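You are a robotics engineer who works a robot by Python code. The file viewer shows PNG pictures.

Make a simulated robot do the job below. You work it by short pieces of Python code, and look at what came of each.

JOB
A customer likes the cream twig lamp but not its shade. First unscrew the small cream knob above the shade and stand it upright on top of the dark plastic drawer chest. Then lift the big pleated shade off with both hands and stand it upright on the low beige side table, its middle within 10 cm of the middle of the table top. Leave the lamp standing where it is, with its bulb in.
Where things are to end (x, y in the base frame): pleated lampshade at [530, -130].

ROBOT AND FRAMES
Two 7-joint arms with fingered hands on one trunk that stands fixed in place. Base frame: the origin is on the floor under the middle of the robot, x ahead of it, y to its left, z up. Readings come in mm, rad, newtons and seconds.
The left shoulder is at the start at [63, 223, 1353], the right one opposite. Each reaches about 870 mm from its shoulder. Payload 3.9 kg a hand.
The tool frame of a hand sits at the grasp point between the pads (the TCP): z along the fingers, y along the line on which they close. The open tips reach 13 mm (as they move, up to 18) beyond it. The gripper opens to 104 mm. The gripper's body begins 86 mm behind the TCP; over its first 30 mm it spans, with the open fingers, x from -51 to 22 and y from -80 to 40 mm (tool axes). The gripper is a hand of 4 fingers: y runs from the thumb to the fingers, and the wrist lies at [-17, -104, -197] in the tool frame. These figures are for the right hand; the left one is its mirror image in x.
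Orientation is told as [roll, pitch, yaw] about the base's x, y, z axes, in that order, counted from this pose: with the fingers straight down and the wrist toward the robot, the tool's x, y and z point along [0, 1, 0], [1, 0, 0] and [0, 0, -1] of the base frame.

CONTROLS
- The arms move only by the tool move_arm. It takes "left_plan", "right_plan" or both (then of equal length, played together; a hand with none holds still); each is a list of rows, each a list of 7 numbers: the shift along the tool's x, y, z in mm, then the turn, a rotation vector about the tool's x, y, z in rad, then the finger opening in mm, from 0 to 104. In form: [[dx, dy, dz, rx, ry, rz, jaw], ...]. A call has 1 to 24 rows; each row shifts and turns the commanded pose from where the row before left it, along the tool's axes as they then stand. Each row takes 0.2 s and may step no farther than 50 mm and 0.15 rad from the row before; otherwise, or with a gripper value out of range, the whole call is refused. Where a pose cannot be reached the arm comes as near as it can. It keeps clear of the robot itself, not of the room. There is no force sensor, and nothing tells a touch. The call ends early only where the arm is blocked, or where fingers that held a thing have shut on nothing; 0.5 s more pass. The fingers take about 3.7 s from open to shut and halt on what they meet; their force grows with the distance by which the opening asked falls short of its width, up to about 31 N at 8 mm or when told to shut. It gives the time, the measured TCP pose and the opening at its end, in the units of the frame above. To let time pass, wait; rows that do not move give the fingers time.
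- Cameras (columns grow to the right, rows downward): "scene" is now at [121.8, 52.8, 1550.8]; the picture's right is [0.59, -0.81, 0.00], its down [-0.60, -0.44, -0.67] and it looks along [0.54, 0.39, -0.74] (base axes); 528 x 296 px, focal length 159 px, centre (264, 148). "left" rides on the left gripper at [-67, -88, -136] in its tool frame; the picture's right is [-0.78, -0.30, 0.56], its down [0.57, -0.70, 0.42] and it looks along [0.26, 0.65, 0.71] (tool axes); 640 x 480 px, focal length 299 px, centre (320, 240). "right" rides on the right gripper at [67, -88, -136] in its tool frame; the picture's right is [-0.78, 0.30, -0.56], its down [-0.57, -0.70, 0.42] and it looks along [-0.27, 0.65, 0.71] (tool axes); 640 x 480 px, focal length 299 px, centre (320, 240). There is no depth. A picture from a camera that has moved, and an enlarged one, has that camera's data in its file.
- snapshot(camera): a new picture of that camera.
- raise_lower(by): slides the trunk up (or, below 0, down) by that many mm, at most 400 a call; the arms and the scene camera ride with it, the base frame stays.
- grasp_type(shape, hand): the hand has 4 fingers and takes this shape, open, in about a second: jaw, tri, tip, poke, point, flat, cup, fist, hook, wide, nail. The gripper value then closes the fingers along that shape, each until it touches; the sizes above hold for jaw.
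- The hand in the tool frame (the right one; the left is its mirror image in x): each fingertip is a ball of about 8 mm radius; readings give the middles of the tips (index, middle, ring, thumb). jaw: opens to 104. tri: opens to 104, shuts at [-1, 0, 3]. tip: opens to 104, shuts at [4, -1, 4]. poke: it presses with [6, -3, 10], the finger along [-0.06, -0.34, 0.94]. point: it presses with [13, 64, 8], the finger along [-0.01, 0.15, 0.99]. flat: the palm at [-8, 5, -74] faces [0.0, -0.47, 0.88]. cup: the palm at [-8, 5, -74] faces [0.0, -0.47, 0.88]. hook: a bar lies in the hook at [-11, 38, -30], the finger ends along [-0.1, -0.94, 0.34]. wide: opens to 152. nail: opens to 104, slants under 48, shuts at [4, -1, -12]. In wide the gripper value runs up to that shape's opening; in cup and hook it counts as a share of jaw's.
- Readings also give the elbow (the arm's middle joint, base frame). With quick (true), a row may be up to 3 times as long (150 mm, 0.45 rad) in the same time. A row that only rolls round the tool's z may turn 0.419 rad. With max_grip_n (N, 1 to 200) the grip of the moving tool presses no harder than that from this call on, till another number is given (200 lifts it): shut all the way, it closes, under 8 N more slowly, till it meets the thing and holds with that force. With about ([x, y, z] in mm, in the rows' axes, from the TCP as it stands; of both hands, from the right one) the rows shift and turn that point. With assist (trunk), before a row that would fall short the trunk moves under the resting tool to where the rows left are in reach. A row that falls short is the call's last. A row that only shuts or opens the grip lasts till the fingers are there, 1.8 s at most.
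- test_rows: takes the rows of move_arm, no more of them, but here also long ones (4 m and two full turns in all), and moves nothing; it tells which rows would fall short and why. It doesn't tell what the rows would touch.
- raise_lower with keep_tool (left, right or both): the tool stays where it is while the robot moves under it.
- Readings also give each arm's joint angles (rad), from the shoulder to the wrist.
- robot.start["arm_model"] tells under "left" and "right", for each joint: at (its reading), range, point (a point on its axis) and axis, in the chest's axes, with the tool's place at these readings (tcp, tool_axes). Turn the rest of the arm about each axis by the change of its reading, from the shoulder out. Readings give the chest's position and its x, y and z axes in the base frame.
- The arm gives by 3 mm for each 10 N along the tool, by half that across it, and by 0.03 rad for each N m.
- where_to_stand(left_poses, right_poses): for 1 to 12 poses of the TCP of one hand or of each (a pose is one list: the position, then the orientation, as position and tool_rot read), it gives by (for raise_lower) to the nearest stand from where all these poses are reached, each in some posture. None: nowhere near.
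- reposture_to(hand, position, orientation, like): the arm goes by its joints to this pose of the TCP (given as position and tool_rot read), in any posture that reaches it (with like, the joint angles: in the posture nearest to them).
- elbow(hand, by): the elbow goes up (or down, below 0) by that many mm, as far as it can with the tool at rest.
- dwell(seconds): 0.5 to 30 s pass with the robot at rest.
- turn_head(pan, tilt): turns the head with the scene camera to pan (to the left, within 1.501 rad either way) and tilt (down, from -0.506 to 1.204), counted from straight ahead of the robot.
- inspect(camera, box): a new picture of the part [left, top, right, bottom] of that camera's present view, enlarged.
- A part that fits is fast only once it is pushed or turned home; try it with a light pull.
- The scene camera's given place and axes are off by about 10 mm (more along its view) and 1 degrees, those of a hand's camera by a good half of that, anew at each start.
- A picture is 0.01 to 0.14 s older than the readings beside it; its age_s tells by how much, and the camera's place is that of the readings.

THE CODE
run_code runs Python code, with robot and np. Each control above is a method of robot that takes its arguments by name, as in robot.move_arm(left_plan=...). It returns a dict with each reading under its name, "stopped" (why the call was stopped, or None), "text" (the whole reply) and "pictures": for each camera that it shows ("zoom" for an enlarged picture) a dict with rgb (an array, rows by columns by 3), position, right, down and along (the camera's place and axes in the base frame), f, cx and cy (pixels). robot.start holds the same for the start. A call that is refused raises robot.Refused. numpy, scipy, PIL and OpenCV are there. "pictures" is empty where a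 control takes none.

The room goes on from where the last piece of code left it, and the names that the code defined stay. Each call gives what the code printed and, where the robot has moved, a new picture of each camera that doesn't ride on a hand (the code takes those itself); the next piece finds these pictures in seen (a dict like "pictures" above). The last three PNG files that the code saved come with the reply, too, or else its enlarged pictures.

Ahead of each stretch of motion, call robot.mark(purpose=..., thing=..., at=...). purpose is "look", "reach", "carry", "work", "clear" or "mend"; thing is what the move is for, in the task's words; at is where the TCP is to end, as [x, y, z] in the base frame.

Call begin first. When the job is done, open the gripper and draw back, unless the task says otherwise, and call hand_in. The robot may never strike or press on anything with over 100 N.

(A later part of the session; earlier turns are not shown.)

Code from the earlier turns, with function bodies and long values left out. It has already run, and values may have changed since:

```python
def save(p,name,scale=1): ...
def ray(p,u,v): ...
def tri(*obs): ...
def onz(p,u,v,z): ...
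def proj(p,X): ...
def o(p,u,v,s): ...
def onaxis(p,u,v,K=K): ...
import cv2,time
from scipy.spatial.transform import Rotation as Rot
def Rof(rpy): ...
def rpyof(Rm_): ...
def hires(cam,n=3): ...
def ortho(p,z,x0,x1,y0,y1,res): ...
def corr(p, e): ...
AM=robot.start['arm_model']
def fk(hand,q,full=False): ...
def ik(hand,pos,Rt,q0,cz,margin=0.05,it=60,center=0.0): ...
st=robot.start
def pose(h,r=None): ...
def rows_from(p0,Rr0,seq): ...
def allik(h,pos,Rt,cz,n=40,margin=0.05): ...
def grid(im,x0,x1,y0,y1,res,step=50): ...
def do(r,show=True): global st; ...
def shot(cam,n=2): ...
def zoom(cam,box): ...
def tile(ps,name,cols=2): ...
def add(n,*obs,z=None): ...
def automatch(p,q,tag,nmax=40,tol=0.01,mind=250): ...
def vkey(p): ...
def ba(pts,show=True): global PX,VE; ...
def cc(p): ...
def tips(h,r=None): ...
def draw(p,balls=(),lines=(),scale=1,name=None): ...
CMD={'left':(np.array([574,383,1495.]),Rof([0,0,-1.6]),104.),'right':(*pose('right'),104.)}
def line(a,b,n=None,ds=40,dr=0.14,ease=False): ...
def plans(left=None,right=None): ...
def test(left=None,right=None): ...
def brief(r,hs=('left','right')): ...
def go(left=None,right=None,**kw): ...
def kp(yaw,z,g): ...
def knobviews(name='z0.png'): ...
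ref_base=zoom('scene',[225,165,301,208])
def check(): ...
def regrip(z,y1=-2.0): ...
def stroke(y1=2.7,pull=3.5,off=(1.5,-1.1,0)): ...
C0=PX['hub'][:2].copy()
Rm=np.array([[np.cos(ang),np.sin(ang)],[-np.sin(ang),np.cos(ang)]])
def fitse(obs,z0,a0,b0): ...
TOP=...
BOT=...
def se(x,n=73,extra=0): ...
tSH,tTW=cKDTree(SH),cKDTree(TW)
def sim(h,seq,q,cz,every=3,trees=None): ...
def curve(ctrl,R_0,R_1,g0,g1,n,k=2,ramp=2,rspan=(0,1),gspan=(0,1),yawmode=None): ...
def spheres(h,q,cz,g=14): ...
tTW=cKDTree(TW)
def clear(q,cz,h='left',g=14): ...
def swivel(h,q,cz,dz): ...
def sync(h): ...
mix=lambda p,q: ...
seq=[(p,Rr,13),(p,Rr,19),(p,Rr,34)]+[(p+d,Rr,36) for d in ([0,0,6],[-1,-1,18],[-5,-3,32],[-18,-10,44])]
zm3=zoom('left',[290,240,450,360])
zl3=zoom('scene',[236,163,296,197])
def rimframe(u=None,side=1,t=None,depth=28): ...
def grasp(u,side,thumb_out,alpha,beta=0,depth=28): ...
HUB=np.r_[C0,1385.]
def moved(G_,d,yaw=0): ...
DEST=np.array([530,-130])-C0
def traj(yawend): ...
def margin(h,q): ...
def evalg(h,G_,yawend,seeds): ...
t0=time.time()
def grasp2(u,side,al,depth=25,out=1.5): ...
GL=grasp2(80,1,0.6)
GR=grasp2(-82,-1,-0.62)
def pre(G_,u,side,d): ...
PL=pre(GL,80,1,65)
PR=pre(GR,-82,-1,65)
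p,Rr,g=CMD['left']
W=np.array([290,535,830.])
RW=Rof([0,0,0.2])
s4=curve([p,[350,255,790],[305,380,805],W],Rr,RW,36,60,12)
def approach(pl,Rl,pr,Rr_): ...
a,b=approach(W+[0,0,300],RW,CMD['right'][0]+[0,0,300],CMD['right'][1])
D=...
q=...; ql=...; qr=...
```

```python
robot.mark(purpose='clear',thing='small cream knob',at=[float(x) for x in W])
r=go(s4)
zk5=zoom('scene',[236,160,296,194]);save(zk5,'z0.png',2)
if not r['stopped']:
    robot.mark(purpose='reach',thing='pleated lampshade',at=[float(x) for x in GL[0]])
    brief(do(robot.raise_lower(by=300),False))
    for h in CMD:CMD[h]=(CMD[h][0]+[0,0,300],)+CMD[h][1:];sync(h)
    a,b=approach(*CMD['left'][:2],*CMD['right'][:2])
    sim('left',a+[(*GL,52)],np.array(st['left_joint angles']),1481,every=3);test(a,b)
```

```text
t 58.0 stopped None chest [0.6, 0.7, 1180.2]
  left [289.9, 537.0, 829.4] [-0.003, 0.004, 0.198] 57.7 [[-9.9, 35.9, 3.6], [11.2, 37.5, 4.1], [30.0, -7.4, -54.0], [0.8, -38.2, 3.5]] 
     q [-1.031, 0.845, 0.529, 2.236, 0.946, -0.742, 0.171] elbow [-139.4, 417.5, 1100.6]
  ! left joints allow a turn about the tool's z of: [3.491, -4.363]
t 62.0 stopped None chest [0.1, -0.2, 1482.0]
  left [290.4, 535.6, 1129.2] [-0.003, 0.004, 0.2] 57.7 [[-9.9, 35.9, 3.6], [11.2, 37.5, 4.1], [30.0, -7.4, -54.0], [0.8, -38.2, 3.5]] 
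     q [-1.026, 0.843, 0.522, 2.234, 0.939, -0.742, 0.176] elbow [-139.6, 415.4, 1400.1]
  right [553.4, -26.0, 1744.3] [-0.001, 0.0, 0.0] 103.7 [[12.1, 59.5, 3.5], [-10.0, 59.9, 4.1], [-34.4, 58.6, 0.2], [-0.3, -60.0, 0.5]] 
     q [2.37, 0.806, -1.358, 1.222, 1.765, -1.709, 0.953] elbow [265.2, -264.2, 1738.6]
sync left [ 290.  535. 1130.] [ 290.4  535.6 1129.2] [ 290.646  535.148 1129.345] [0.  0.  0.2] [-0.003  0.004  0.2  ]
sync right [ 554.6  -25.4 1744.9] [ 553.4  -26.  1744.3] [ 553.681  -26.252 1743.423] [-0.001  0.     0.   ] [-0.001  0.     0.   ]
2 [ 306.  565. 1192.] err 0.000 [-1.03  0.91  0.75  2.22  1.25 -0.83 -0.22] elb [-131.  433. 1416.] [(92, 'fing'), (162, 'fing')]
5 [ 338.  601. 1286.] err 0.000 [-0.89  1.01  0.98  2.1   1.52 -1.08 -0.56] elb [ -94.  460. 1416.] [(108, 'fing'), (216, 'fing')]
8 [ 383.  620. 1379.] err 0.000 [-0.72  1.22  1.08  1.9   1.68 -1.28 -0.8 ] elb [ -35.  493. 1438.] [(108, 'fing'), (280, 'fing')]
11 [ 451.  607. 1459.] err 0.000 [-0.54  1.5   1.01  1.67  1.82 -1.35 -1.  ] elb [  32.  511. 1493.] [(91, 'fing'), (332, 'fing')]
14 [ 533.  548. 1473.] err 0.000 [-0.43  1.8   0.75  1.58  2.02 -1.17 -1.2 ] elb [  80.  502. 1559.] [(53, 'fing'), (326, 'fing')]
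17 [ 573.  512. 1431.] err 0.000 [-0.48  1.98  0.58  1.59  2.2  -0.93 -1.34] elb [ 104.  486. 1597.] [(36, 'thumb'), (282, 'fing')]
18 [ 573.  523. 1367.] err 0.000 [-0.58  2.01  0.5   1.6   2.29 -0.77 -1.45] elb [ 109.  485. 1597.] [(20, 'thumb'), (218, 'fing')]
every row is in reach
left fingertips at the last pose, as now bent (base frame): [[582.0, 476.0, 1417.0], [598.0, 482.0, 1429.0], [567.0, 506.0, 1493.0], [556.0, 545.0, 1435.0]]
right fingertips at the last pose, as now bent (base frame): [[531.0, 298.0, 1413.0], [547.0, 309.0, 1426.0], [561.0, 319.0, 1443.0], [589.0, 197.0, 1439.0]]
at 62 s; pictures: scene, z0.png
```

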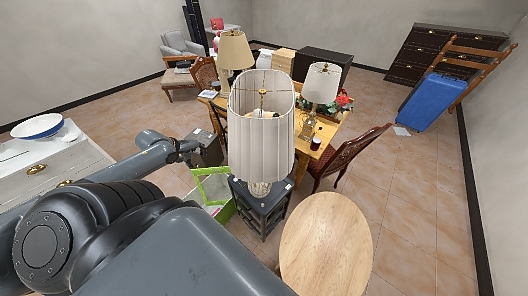

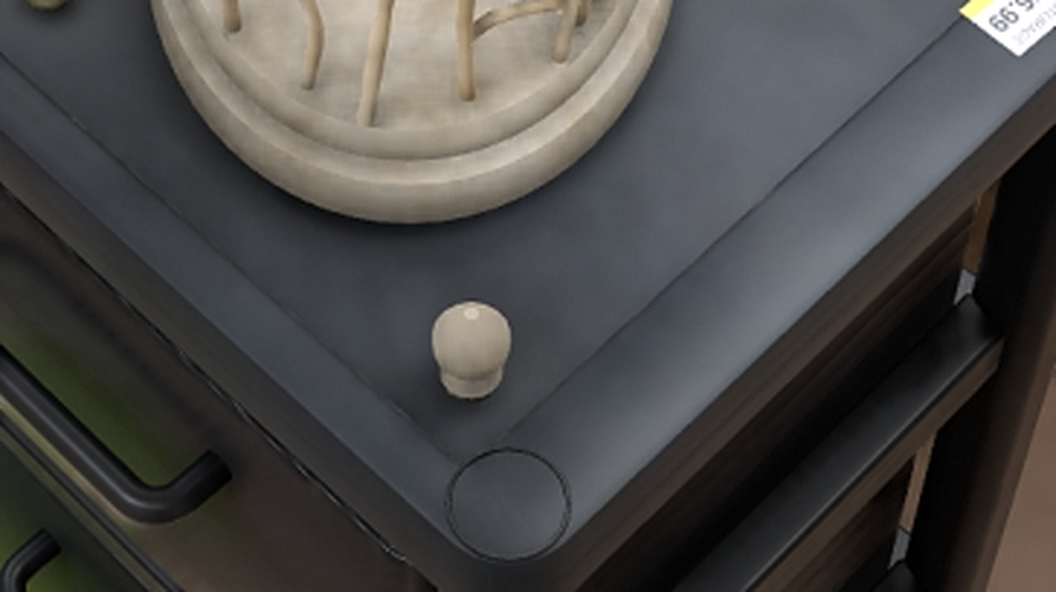

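```python
for dz in(-100,-160):
    print('----',dz)
    q=swivel('left',np.array(st['left_joint angles']),1481,dz)
    q=sim('left',a+[(*GL,52)],q,1481,every=4)
    sim('left',[(*moved(GL,d),0) for d in D],q,1481,every=4)
```

```text
---- -100
3 [ 316.  578. 1223.] err 0.000 [-0.71  0.71  0.84  2.2   1.21 -1.21 -0.43] elb [ -95.  412. 1327.] [(99, 'fing'), (178, 'fing')]
7 [ 366.  616. 1349.] err 0.000 [-0.54  1.03  1.01  1.98  1.49 -1.41 -0.73] elb [ -30.  477. 1377.] [(111, 'fing'), (259, 'fing')]
11 [ 451.  607. 1459.] err 0.000 [-0.31  1.42  0.9   1.69  1.71 -1.46 -0.98] elb [  49.  512. 1463.] [(91, 'fing'), (332, 'fing')]
15 [ 557.  527. 1458.] err 0.000 [-0.05  1.82  0.32  1.61  2.04 -1.11 -1.26] elb [  97.  501. 1561.] [(44, 'fing'), (309, 'fing')]
18 [ 573.  523. 1367.] err 0.000 [ 0.08  1.8  -0.02  1.68  2.03 -0.89 -1.32] elb [ 103.  504. 1549.] [(20, 'thumb'), (218, 'fing')]
3 [ 566.  511. 1513.] err 0.000 [ 0.56  1.75 -0.08  1.58  1.94 -1.3  -1.18] elb [ 125.  501. 1554.] [(98, 'fing'), (368, 'fing')]
7 [ 539.  419. 1675.] err 0.000 [ 1.36  1.5  -0.33  1.52  1.72 -1.77 -0.88] elb [ 208.  471. 1579.] [(208, 'upper'), (455, 'upper')]
11 [ 534.  224. 1685.] err 0.000 [ 1.61  1.27 -0.53  1.78  1.65 -1.75 -0.4 ] elb [ 265.  426. 1601.] [(185, 'upper'), (451, 'upper')]
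15 [ 535.   60. 1596.] err 0.000 [ 1.67  1.03 -0.79  1.99  1.46 -1.6  -0.02] elb [ 317.  372. 1596.] [(154, 'upper'), (432, 'upper')]
19 [ 535.   18. 1404.] err 0.000 [ 1.4   0.98 -1.09  2.24  1.03 -1.37  0.23] elb [ 330.  380. 1520.] [(80, 'upper'), (358, 'upper')]
23 [ 535.   12. 1257.] err 0.000 [ 1.18  0.9  -1.34  2.2   0.6  -1.21  0.35] elb [ 327.  379. 1448.] [(18, 'fore'), (290, 'upper')]
---- -160
3 [ 316.  578. 1223.] err 0.000 [-0.48  0.53  0.88  2.2   1.07 -1.45 -0.53] elb [ -49.  382. 1267.] [(99, 'fing'), (178, 'fing')]
7 [ 366.  616. 1349.] err 0.000 [-0.33  0.92  0.99  1.98  1.36 -1.58 -0.75] elb [   6.  466. 1334.] [(111, 'fing'), (259, 'fing')]
11 [ 451.  607. 1459.] err 0.000 [-0.11  1.33  0.83  1.7   1.58 -1.58 -0.97] elb [  73.  509. 1431.] [(91, 'fing'), (332, 'fing')]
15 [ 557.  527. 1458.] err 0.000 [ 0.21  1.55  0.28  1.65  1.75 -1.33 -1.18] elb [ 120.  510. 1492.] [(44, 'fing'), (309, 'fing')]
18 [ 573.  523. 1367.] err 0.000 [ 0.12  1.46  0.19  1.7   1.66 -1.17 -1.22] elb [ 114.  509. 1458.] [(20, 'thumb'), (218, 'fing')]
3 [ 566.  511. 1513.] err 0.000 [ 0.52  1.61  0.07  1.58  1.8  -1.41 -1.15] elb [ 141.  504. 1521.] [(98, 'fing'), (368, 'fing')]
7 [ 539.  419. 1675.] err 0.000 [ 1.35  1.48 -0.3   1.51  1.7  -1.79 -0.87] elb [ 211.  470. 1576.] [(205, 'upper'), (453, 'upper')]
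11 [ 534.  224. 1685.] err 0.000 [ 1.61  1.26 -0.51  1.78  1.64 -1.76 -0.4 ] elb [ 267.  425. 1599.] [(182, 'upper'), (449, 'upper')]
15 [ 535.   60. 1596.] err 0.000 [ 1.66  1.02 -0.78  1.98  1.45 -1.61 -0.02] elb [ 319.  371. 1594.] [(152, 'upper'), (430, 'upper')]
19 [ 535.   18. 1404.] err 0.000 [ 1.39  0.98 -1.08  2.24  1.03 -1.37  0.23] elb [ 331.  379. 1517.] [(77, 'upper'), (355, 'upper')]
23 [ 535.   12. 1257.] err 0.000 [ 1.17  0.9  -1.33  2.2   0.6  -1.22  0.34] elb [ 327.  379. 1445.] [(17, 'fore'), (288, 'upper')]
at 62 s; pictures: none, as the robot has not moved
```

```python
robot.mark(purpose='reach',thing='pleated lampshade',at=[float(x) for x in GL[0]])
brief(do(robot.elbow(hand='left',by=-160),False),['left'])
brief(do(robot.grasp_type(shape='jaw',hand='left'),False),['left'])
sync('left')
a,b=approach(*CMD['left'][:2],*CMD['right'][:2])
go(a,b)
HL9=shot('left');HR9=shot('right');zs9=zoom('scene',[205,50,321,115])
print(PL,PR)
draw(HL9,[(t,8) for t in tips('left')]+[(GL[0],3)],[se(TOP)],name='z0.png');draw(HR9,[(t,8) for t in tips('right')]+[(GR[0],3)],[se(TOP)],name='z1.png');draw(zs9,[(t,8) for t in np.vstack([tips('left'),tips('right')])],[se(TOP)],scale=3,name='z2.png');
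```

```text
t 63.4 stopped None chest [1.6, 0.2, 1481.3]
  left [292.0, 534.6, 1127.6] [-0.005, 0.002, 0.2] 57.8 [[-9.9, 35.9, 3.6], [11.6, 37.4, 4.2], [30.0, -7.4, -54.0], [0.8, -38.2, 3.5]] 
     q [-0.548, 0.267, 0.696, 2.243, 0.775, -1.307, -0.276] elbow [-72.6, 308.3, 1241.5]
t 64.2 stopped None chest [0.0, -0.8, 1482.3]
  left [291.1, 535.8, 1129.5] [-0.003, 0.004, 0.2] 104.0 [[-12.4, 57.7, 2.5], [10.8, 59.2, 3.9], [34.7, 51.9, 2.4], [0.3, -59.3, 2.5]] 
     q [-0.55, 0.271, 0.695, 2.243, 0.773, -1.307, -0.272] elbow [-74.5, 308.8, 1240.1]
sync left [ 290.4  535.6 1129.2] [ 291.1  535.8 1129.5] [ 290.237  534.772 1130.111] [-0.003  0.004  0.2  ] [-0.003  0.004  0.2  ]
t 68.5 stopped None chest [-0.6, -0.4, 1481.5]
  left [570.2, 510.8, 1432.1] [0.605, 0.149, -1.121] 52.1 [[-9.0, 33.2, 3.6], [10.9, 33.6, 3.8], [32.0, 33.8, 0.2], [-0.8, -34.1, 2.8]] 
     q [0.258, 1.433, 0.248, 1.705, 1.632, -1.347, -1.155] elbow [133.3, 506.6, 1458.9]
  right [561.7, 249.9, 1429.6] [-0.623, 0.149, 2.016] 50.8 [[10.1, 33.1, 4.5], [-10.8, 34.5, 3.1], [-32.5, 34.0, 0.2], [-0.2, -33.0, 3.1]] 
     q [1.815, 0.382, -1.265, 1.435, 1.672, -0.883, -0.785] elbow [367.8, -190.3, 1581.0]
  ! left joints allow a turn about the tool's z of: [2.443, -2.618]
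  ! right joints allow a turn about the tool's z of: [2.618, -0.698]
[ 572.719  512.103 1430.65 ] [ 561.751  249.069 1430.643]
at 68 s; pictures: scene, z0.png, z1.png, z2.png
```

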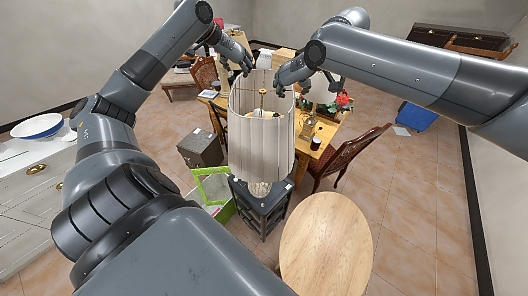

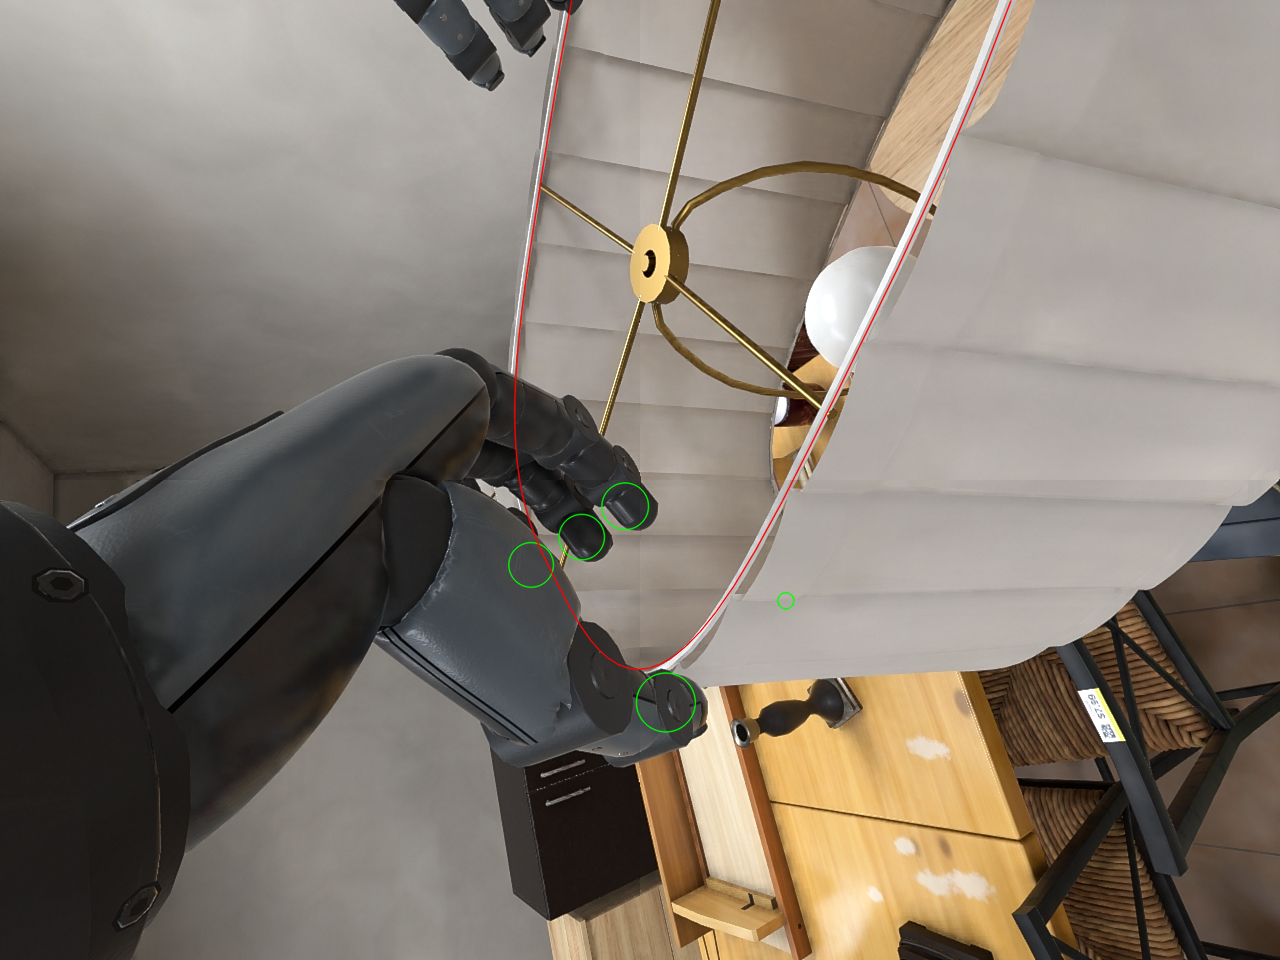

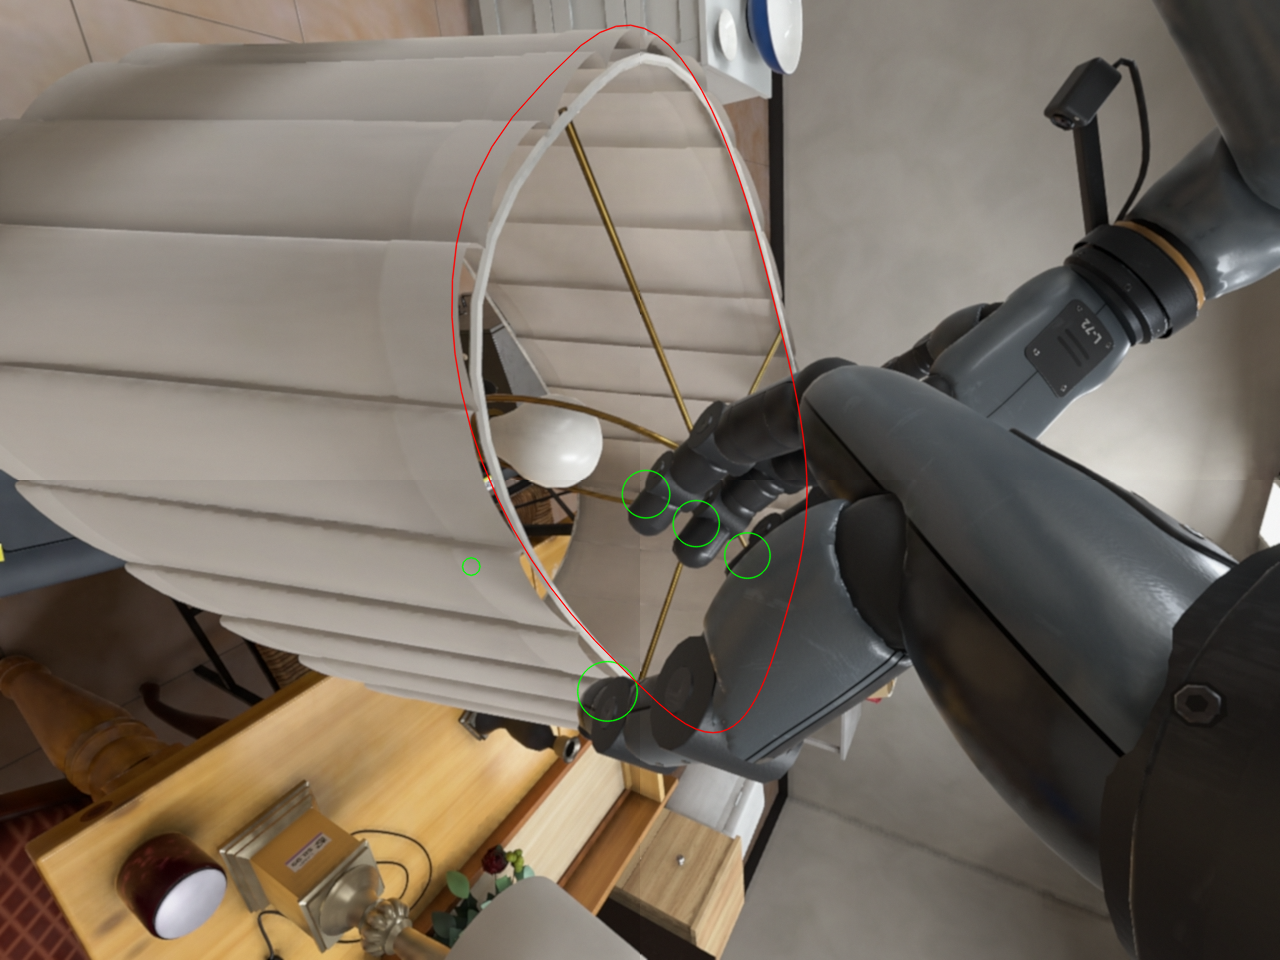

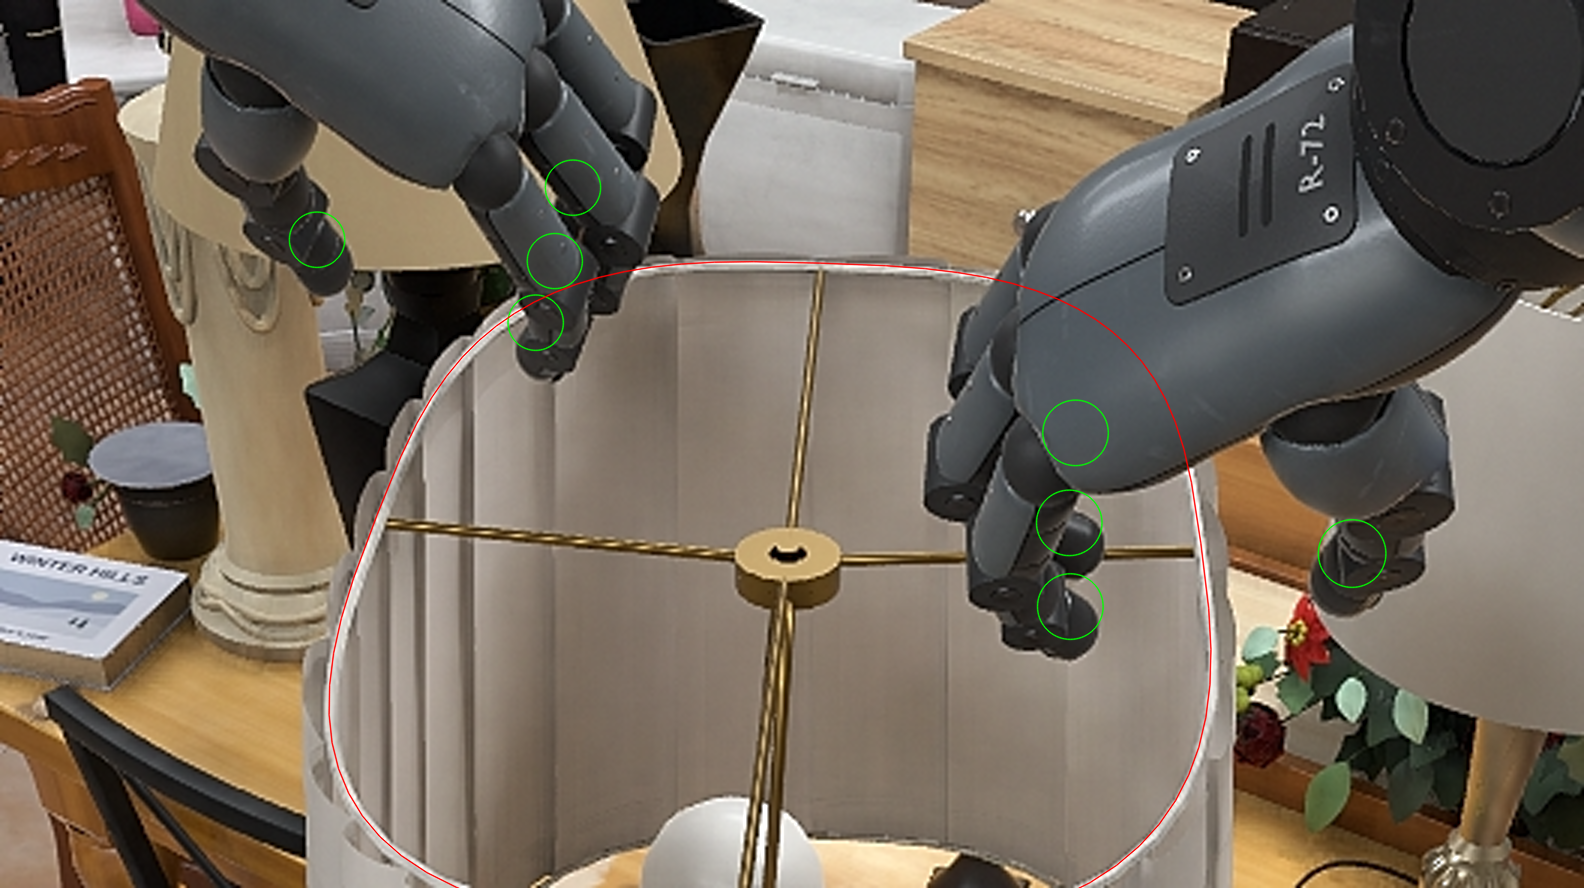

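```python
def sync(h):
    p,Rr=pose(h);pf,Rf=fk(h,st[h+'_joint angles']);pf=pf+st['chest position'];print('sync',h,CMD[h][0],p,pf);CMD[h]=((p+pf)/2,Rr,CMD[h][2])
sync('left');sync('right')
DD=[np.zeros(3)]+D[1::2]+[np.r_[DEST,z] for z in(-150,-200,-250)]
test([(*moved(GL,d),20) for d in DD],[(*moved(GR,d),20) for d in DD])
```

```text
sync left [ 572.719  512.103 1430.65 ] [ 570.2  510.8 1432.1] [ 568.926  509.197 1432.415]
sync right [ 561.751  249.069 1430.643] [ 561.7  249.9 1429.6] [ 560.938  250.137 1431.159]
every row is in reach
left fingertips at the last pose, as now bent (base frame): [[546.0, -19.0, 1100.0], [562.0, -13.0, 1112.0], [577.0, -8.0, 1127.0], [524.0, 44.0, 1117.0]]
right fingertips at the last pose, as now bent (base frame): [[504.0, -247.0, 1104.0], [518.0, -237.0, 1116.0], [531.0, -228.0, 1131.0], [538.0, -302.0, 1120.0]]
at 68 s; pictures: scene
```

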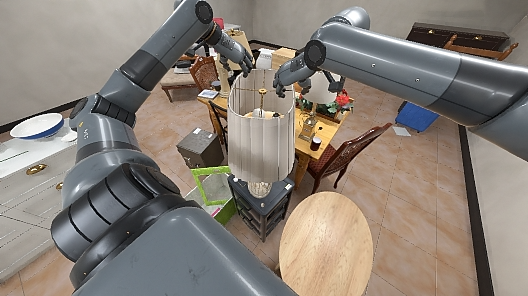

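```python
a=line(CMD['left'],(*GL,30),n=5,ease=True)+[(*GL,14),(*GL,0),(*GL,0)]
b=line(CMD['right'],(*GR,30),n=5,ease=True)+[(*GR,14),(*GR,0),(*GR,0)]
robot.mark(purpose='reach',thing='pleated lampshade',at=[float(x) for x in GL[0]])
go(a,b,max_grip_n=18)
HL10=shot('left');HR10=shot('right');zs10=zoom('scene',[205,50,321,115])
draw(HL10,[],[se(TOP)],name='z0.png');save(HR10,'z1.png');draw(zs10,[],[se(TOP)],scale=3,name='z2.png');
```

```text
t 72.6 stopped None chest [-0.3, -0.3, 1481.1]
  left [572.4, 522.0, 1364.9] [0.603, 0.155, -1.117] 5.5 [[-7.3, 6.2, 1.8], [10.2, 6.5, 4.0], [30.3, 7.1, -0.3], [-0.5, -7.4, 1.0]] 
     q [0.143, 1.368, 0.234, 1.714, 1.578, -1.246, -1.216] elbow [119.4, 505.7, 1432.9]
  right [561.5, 237.9, 1367.7] [-0.622, 0.151, 2.019] 0.1 [[8.0, 4.6, 3.7], [-11.1, 5.1, 4.1], [-30.1, 5.2, 0.1], [-0.8, -9.1, 2.6]] 
     q [1.737, 0.417, -1.361, 1.536, 1.58, -0.773, -0.735] elbow [375.6, -206.0, 1557.1]
  ! left joints allow a turn about the tool's z of: [2.443, -3.84]
  ! right joints allow a turn about the tool's z of: [2.618, -1.047]
at 73 s; pictures: scene, z0.png, z1.png, z2.png
```

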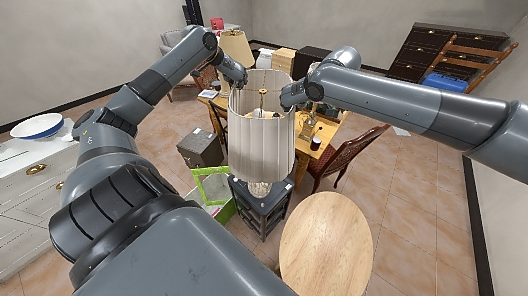

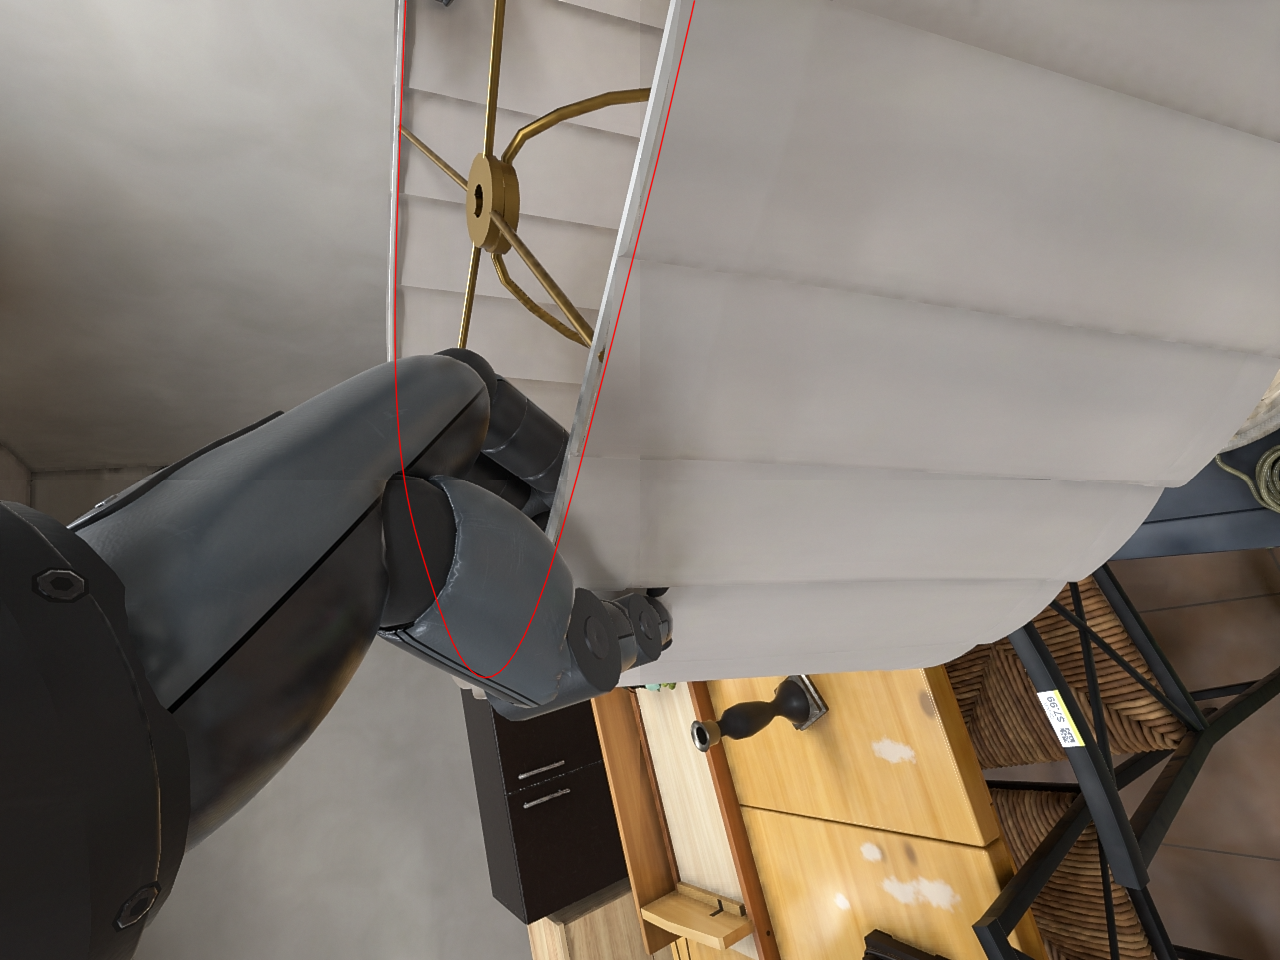

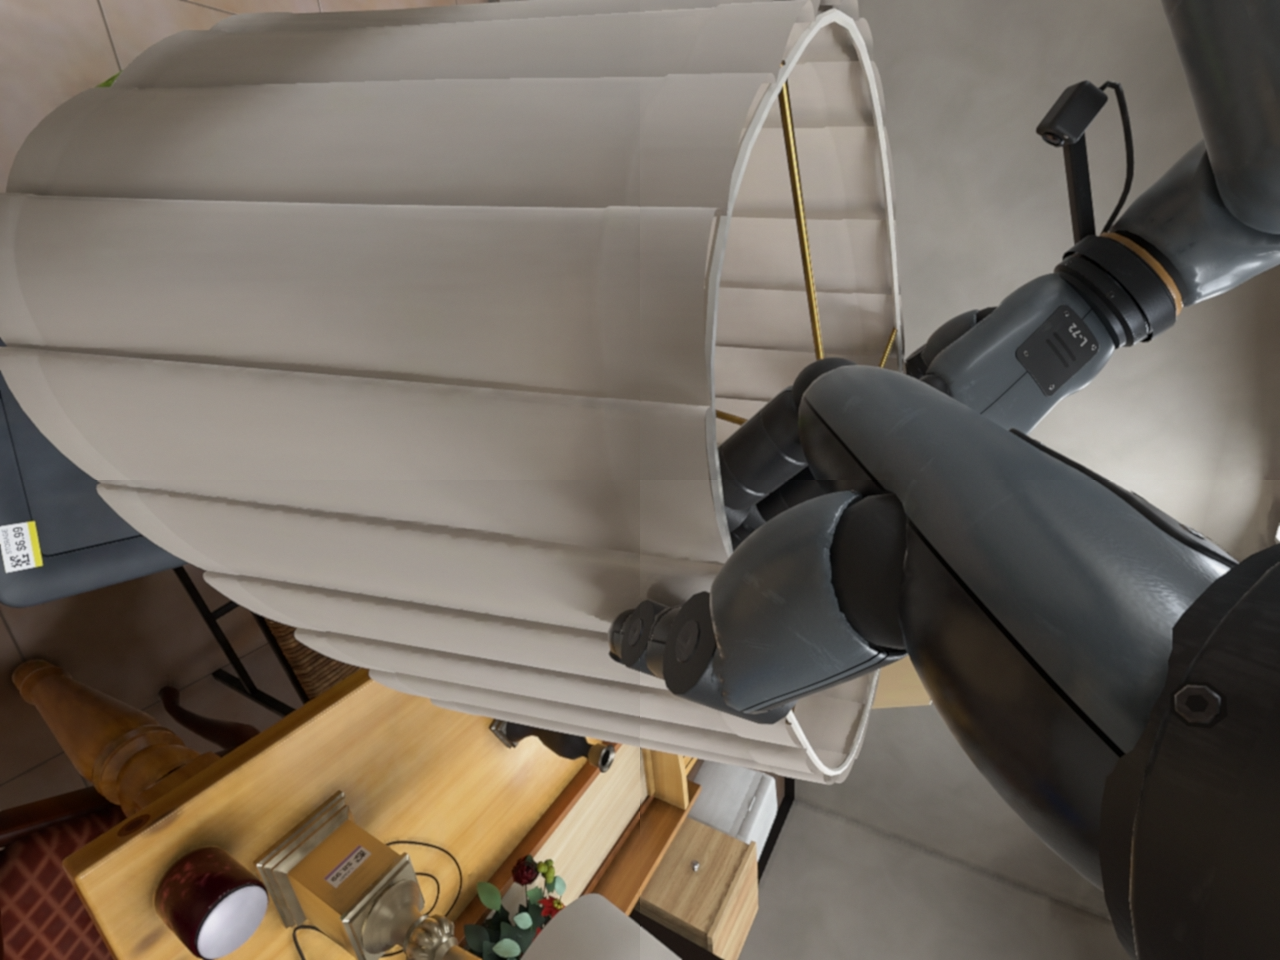

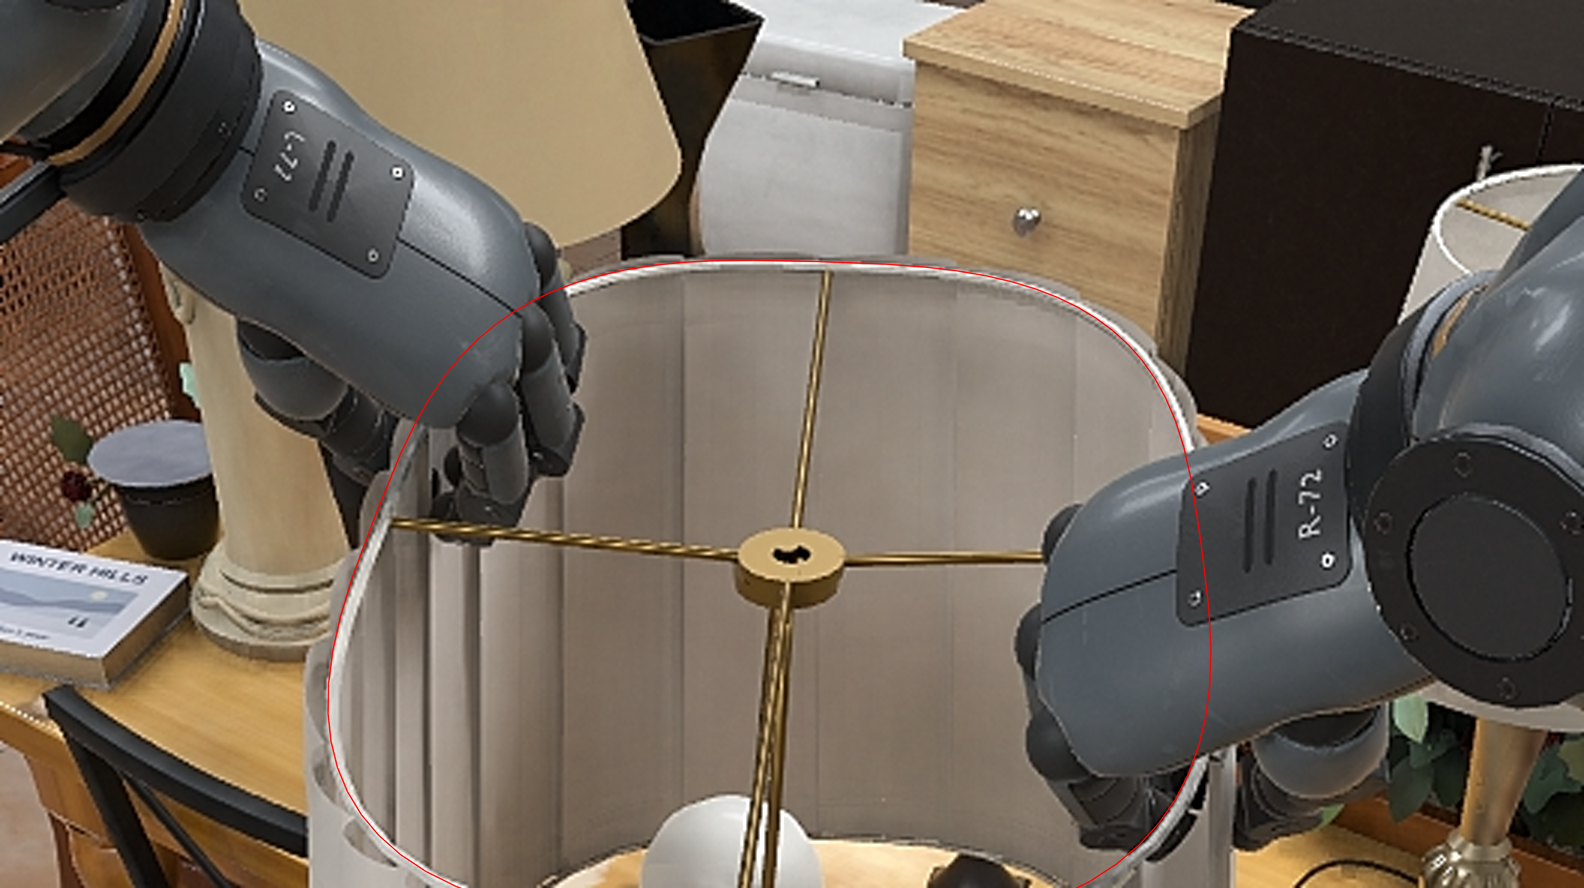

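```python
def both(ds,g=0,**kw):
    ds=[np.array(d,float) for d in ds];return go([(*moved(GL,d),g) for d in ds],[(*moved(GR,d),g) for d in ds],**kw)
robot.mark(purpose='carry',thing='pleated lampshade',at=[float(x) for x in GL[0]+[*DEST,-507]])
both([[0,0,z] for z in(3,9,18,30,42,50)])
HL11=shot('left');HR11=shot('right');zs11=zoom('scene',[205,40,321,105]);zb11=zoom('scene',[225,165,301,208])
tile([cv2.resize(mix(HL10,HL11),(640,480),interpolation=cv2.INTER_AREA),cv2.resize(mix(HR10,HR11),(640,480),interpolation=cv2.INTER_AREA),zs11,mix(ref_base,zb11)],'z0.png')
```

```text
t 74.3 stopped None chest [0.2, 0.4, 1480.9]
  left [575.3, 524.1, 1414.5] [0.6, 0.157, -1.12] 4.1 [[-7.3, 6.2, 1.8], [10.2, 6.5, 4.0], [30.3, 7.1, -0.3], [-0.5, -7.4, 1.0]] 
     q [0.262, 1.424, 0.215, 1.665, 1.625, -1.328, -1.197] elbow [133.2, 508.8, 1458.6]
  right [564.0, 238.6, 1418.1] [-0.622, 0.152, 2.017] 0.1 [[8.0, 4.6, 3.7], [-11.1, 5.1, 4.1], [-30.1, 5.2, 0.1], [-0.8, -9.1, 2.6]] 
     q [1.799, 0.426, -1.293, 1.491, 1.67, -0.855, -0.78] elbow [370.3, -201.5, 1578.8]
  ! left joints allow a turn about the tool's z of: [2.269, -3.665]
  ! right joints allow a turn about the tool's z of: [2.793, -0.873]
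at 74 s; pictures: scene, z0.png
```

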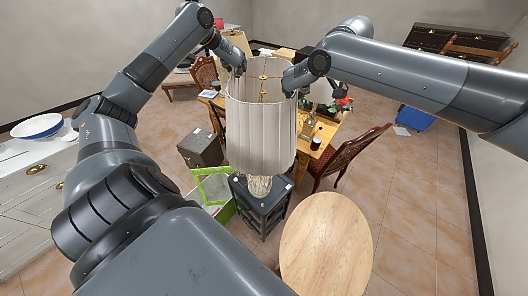

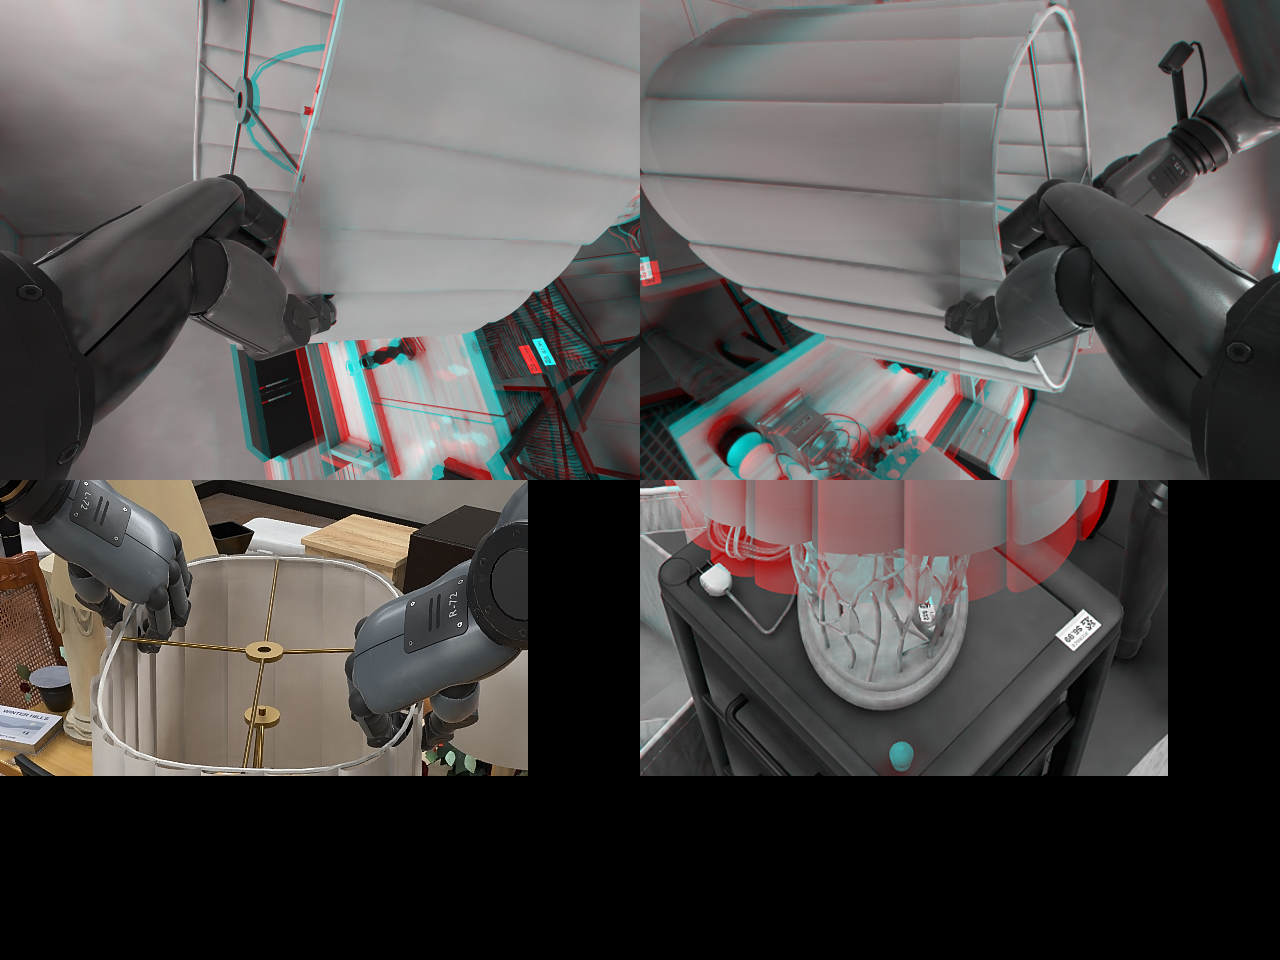

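```python
D1=[x[0] for x in curve([[0,0,50],[0,0,180],[-25,-35,330],[-38,-300,325],[*DEST,310],[*DEST,200]],np.eye(3),np.eye(3),0,0,24,ramp=3)]
HP=np.array([np.r_[np.array([s*r,v])@Rm+C0,z] for s in(-1,1) for r,v,z in((0,0,1393),(18,0,1385),(45,5,1350),(62,10,1300),(62,14,1240),(45,17,1180),(0,48,1260),(0,-18,1260),(0,75,1180))])
for d in D1:print(d.round(),round(tSH.query(HP-d)[0].min()),end='; ')
print();test([(*moved(GL,d),0) for d in D1],[(*moved(GR,d),0) for d in D1])
```

```text
[-0. -0. 60.] 86; [-0. -0. 79.] 88; [ -1.  -1. 108.] 98; [ -2.  -3. 146.] 112; [ -4.  -6. 184.] 119; [ -8. -11. 222.] 135; [-13. -19. 259.] 149; [-19. -37. 292.] 142; [-24. -68. 313.] 123; [ -28. -105.  323.] 99; [ -30. -143.  327.] 75; [ -32. -181.  327.] 56; [ -34. -220.  326.] 53; [ -35. -258.  325.] 71; [ -36. -296.  324.] 99; [ -37. -335.  322.] 130; [ -38. -373.  320.] 164; [ -38. -411.  317.] 199; [ -38. -449.  309.] 233; [ -38. -481.  288.] 262; [ -38. -502.  256.] 277; [ -38. -509.  229.] 283; [ -38. -511.  210.] 285; [ -38. -511.  200.] 285; 
every row is in reach
left fingertips at the last pose, as now bent (base frame): [[535.0, 5.0, 1558.0], [550.0, 11.0, 1566.0], [564.0, 14.0, 1580.0], [534.0, 19.0, 1565.0]]
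right fingertips at the last pose, as now bent (base frame): [[519.0, -270.0, 1560.0], [532.0, -263.0, 1570.0], [543.0, -255.0, 1583.0], [529.0, -280.0, 1567.0]]
at 74 s; pictures: scene
```

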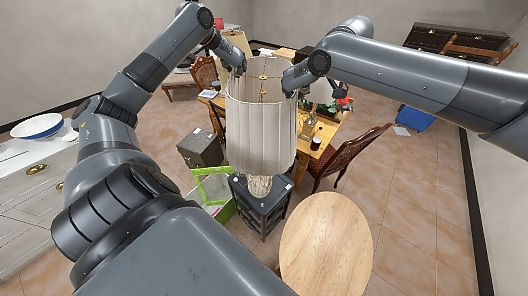

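```python
robot.mark(purpose='carry',thing='pleated lampshade',at=[float(x) for x in GL[0]+[*DEST,-507]])
r=both(D1)
HL12=shot('left');HR12=shot('right');zb12=zoom('scene',[225,165,301,208]);zs12=zoom('scene',[140,70,400,215])
tile([cv2.resize(mix(HL10,HL12),(640,480),interpolation=cv2.INTER_AREA),cv2.resize(mix(HR10,HR12),(640,480),interpolation=cv2.INTER_AREA),zs12,mix(ref_base,zb12)],'z0.png')
print(CMD['left'][0],CMD['right'][0])
```

```text
t 80.2 stopped None chest [0.2, -0.7, 1481.2]
  left [537.4, 9.7, 1561.8] [0.601, 0.156, -1.119] 1.5 [[-7.3, 6.2, 1.8], [10.2, 6.5, 4.0], [30.1, 6.2, -0.2], [0.4, -9.0, 1.7]] 
     q [1.627, 0.862, -0.817, 1.979, 1.318, -1.627, 0.066] elbow [342.6, 333.3, 1573.1]
  right [525.4, -272.6, 1568.4] [-0.618, 0.148, 2.016] 0.1 [[8.0, 4.6, 3.7], [-11.1, 5.1, 4.1], [-30.1, 5.2, 0.1], [-0.8, -9.1, 2.6]] 
     q [1.408, 1.663, -0.724, 1.74, 2.438, -1.496, -1.578] elbow [170.3, -483.0, 1589.7]
  ! left joints allow a turn about the tool's z of: [2.094, -2.967]
  ! right joints allow a turn about the tool's z of: [1.571, -1.92]
[ 535.064   12.058 1566.582] [ 523.052 -272.965 1566.588]
at 80 s; pictures: scene, z0.png
```

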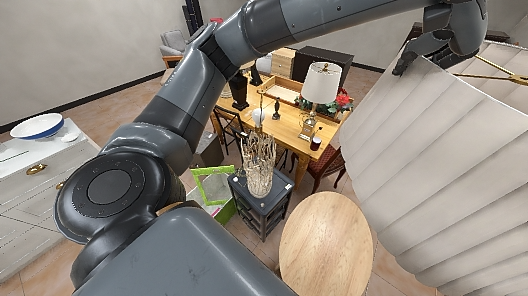

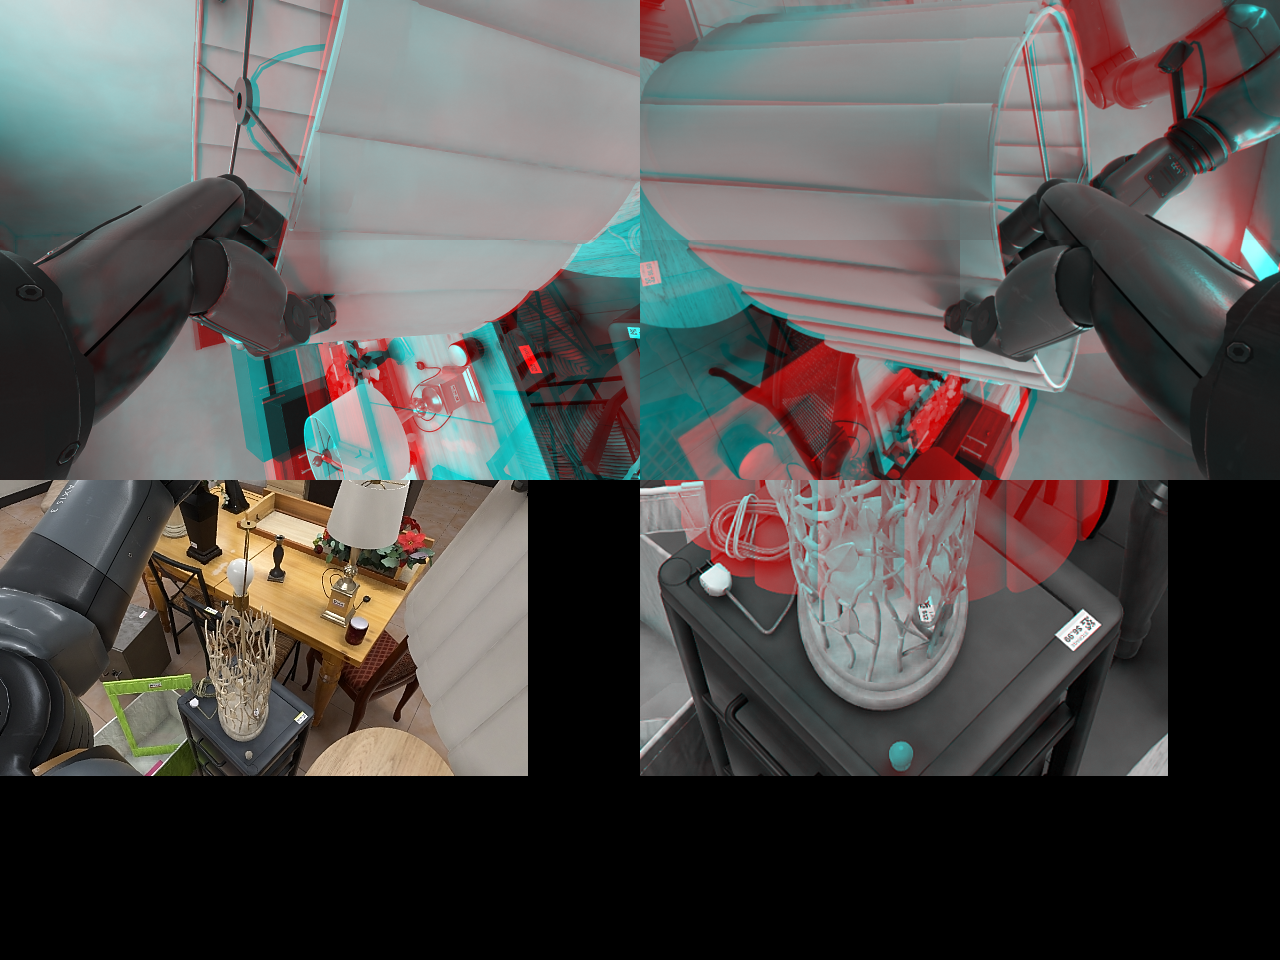

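```python
sync('left');sync('right')
def both_to(d,n,g=0,**kw):
    d=np.array(d,float)
    return go(line(CMD['left'],(moved(GL,d)[0]-[0,0,1],CMD['left'][1],g),n=n,ease=True),line(CMD['right'],(moved(GR,d)[0]+[0,0,1],CMD['right'][1],g),n=n,ease=True),**kw)
robot.mark(purpose='carry',thing='pleated lampshade',at=[float(x) for x in GL[0]+[*DEST,-507]])
both_to([*DEST,-190],15)
for c in (1400,1300,1200,1170):
    sp=spheres('left',np.array(st['left_joint angles']),c);print(c,min((round(tTW.query(c_)[0]-r),n) for c_,r,n in sp),min((round(np.linalg.norm(HP-c_,axis=1).min()-r),n) for c_,r,n in sp))
```

```text
sync left [ 535.064   12.058 1566.582] [ 537.4    9.7 1561.8] [ 536.526    9.602 1562.969]
sync right [ 523.052 -272.965 1566.588] [ 525.4 -272.6 1568.4] [ 524.052 -272.404 1568.284]
t 83.7 stopped None chest [0.3, -0.5, 1481.2]
  left [534.9, 13.9, 1177.0] [0.603, 0.154, -1.12] 1.5 [[-7.3, 6.2, 1.8], [10.2, 6.5, 4.0], [30.5, 6.7, 0.8], [0.1, -8.5, 1.7]] 
     q [0.986, 0.819, -1.381, 2.093, 0.382, -1.147, 0.335] elbow [310.9, 375.9, 1389.8]
  right [522.9, -270.9, 1178.1] [-0.619, 0.146, 2.02] 0.1 [[6.8, 6.1, 4.1], [-11.1, 5.1, 4.1], [-30.3, 6.8, 1.6], [-0.8, -9.1, 2.6]] 
     q [0.838, 1.611, -1.117, 2.004, 2.236, -0.721, -2.07] elbow [168.9, -497.4, 1511.6]
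  ! left joints allow a turn about the tool's z of: [3.665, -2.269]
  ! right joints allow a turn about the tool's z of: [2.094, -3.142]
1400 (172, 'fore') (135, 'fore')
1300 (102, 'fore') (137, 'fore')
1200 (78, 'fore') (162, 'fore')
1170 (78, 'fore') (173, 'upper')
at 84 s; pictures: scene
```

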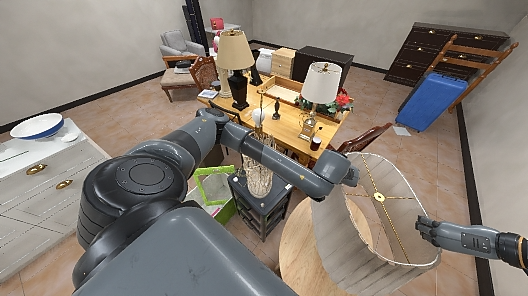

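```python
robot.mark(purpose='carry',thing='pleated lampshade',at=[float(x) for x in GL[0]+[*DEST,-507]])
brief(do(robot.raise_lower(by=-288),False))
for h in CMD:CMD[h]=(CMD[h][0]-[0,0,288],)+CMD[h][1:];sync(h)
HL13=shot('left');HR13=shot('right');zs13=zoom('scene',[270,135,480,285])
d=(pose('left')[0]-GL[0]+pose('right')[0]-GR[0])/2;print(d)
draw(zs13,[],[se(TOP)+d,se(BOT)+d],scale=3,name='z0.png');draw(HL13,[],[se(TOP)+d,se(BOT)+d],name='z1.png');save(HR13,'z2.png')
```

```text
t 87.9 stopped None chest [1.6, 0.4, 1194.1]
  left [534.3, 14.8, 890.5] [0.604, 0.151, -1.118] 1.2 [[-7.0, 5.4, 3.1], [10.2, 6.5, 4.0], [30.5, 6.7, 0.8], [0.1, -8.5, 1.7]] 
     q [0.986, 0.817, -1.379, 2.089, 0.382, -1.147, 0.335] elbow [310.3, 375.6, 1103.0]
  right [521.3, -271.5, 891.0] [-0.619, 0.145, 2.018] 0.1 [[6.8, 6.1, 4.1], [-11.0, 5.5, 4.0], [-30.4, 5.3, -0.2], [-0.4, -7.9, 1.9]] 
     q [0.838, 1.611, -1.117, 2.004, 2.238, -0.721, -2.068] elbow [169.9, -500.0, 1228.0]
sync left [535.064  12.058 887.582] [534.3  14.8 890.5] [536.403  14.282 890.726]
sync right [ 523.052 -272.965  889.588] [ 521.3 -271.5  891. ] [ 522.577 -270.409  891.84 ]
[ -39.362 -508.902 -475.835]
at 88 s; pictures: scene, z0.png, z1.png, z2.png
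```

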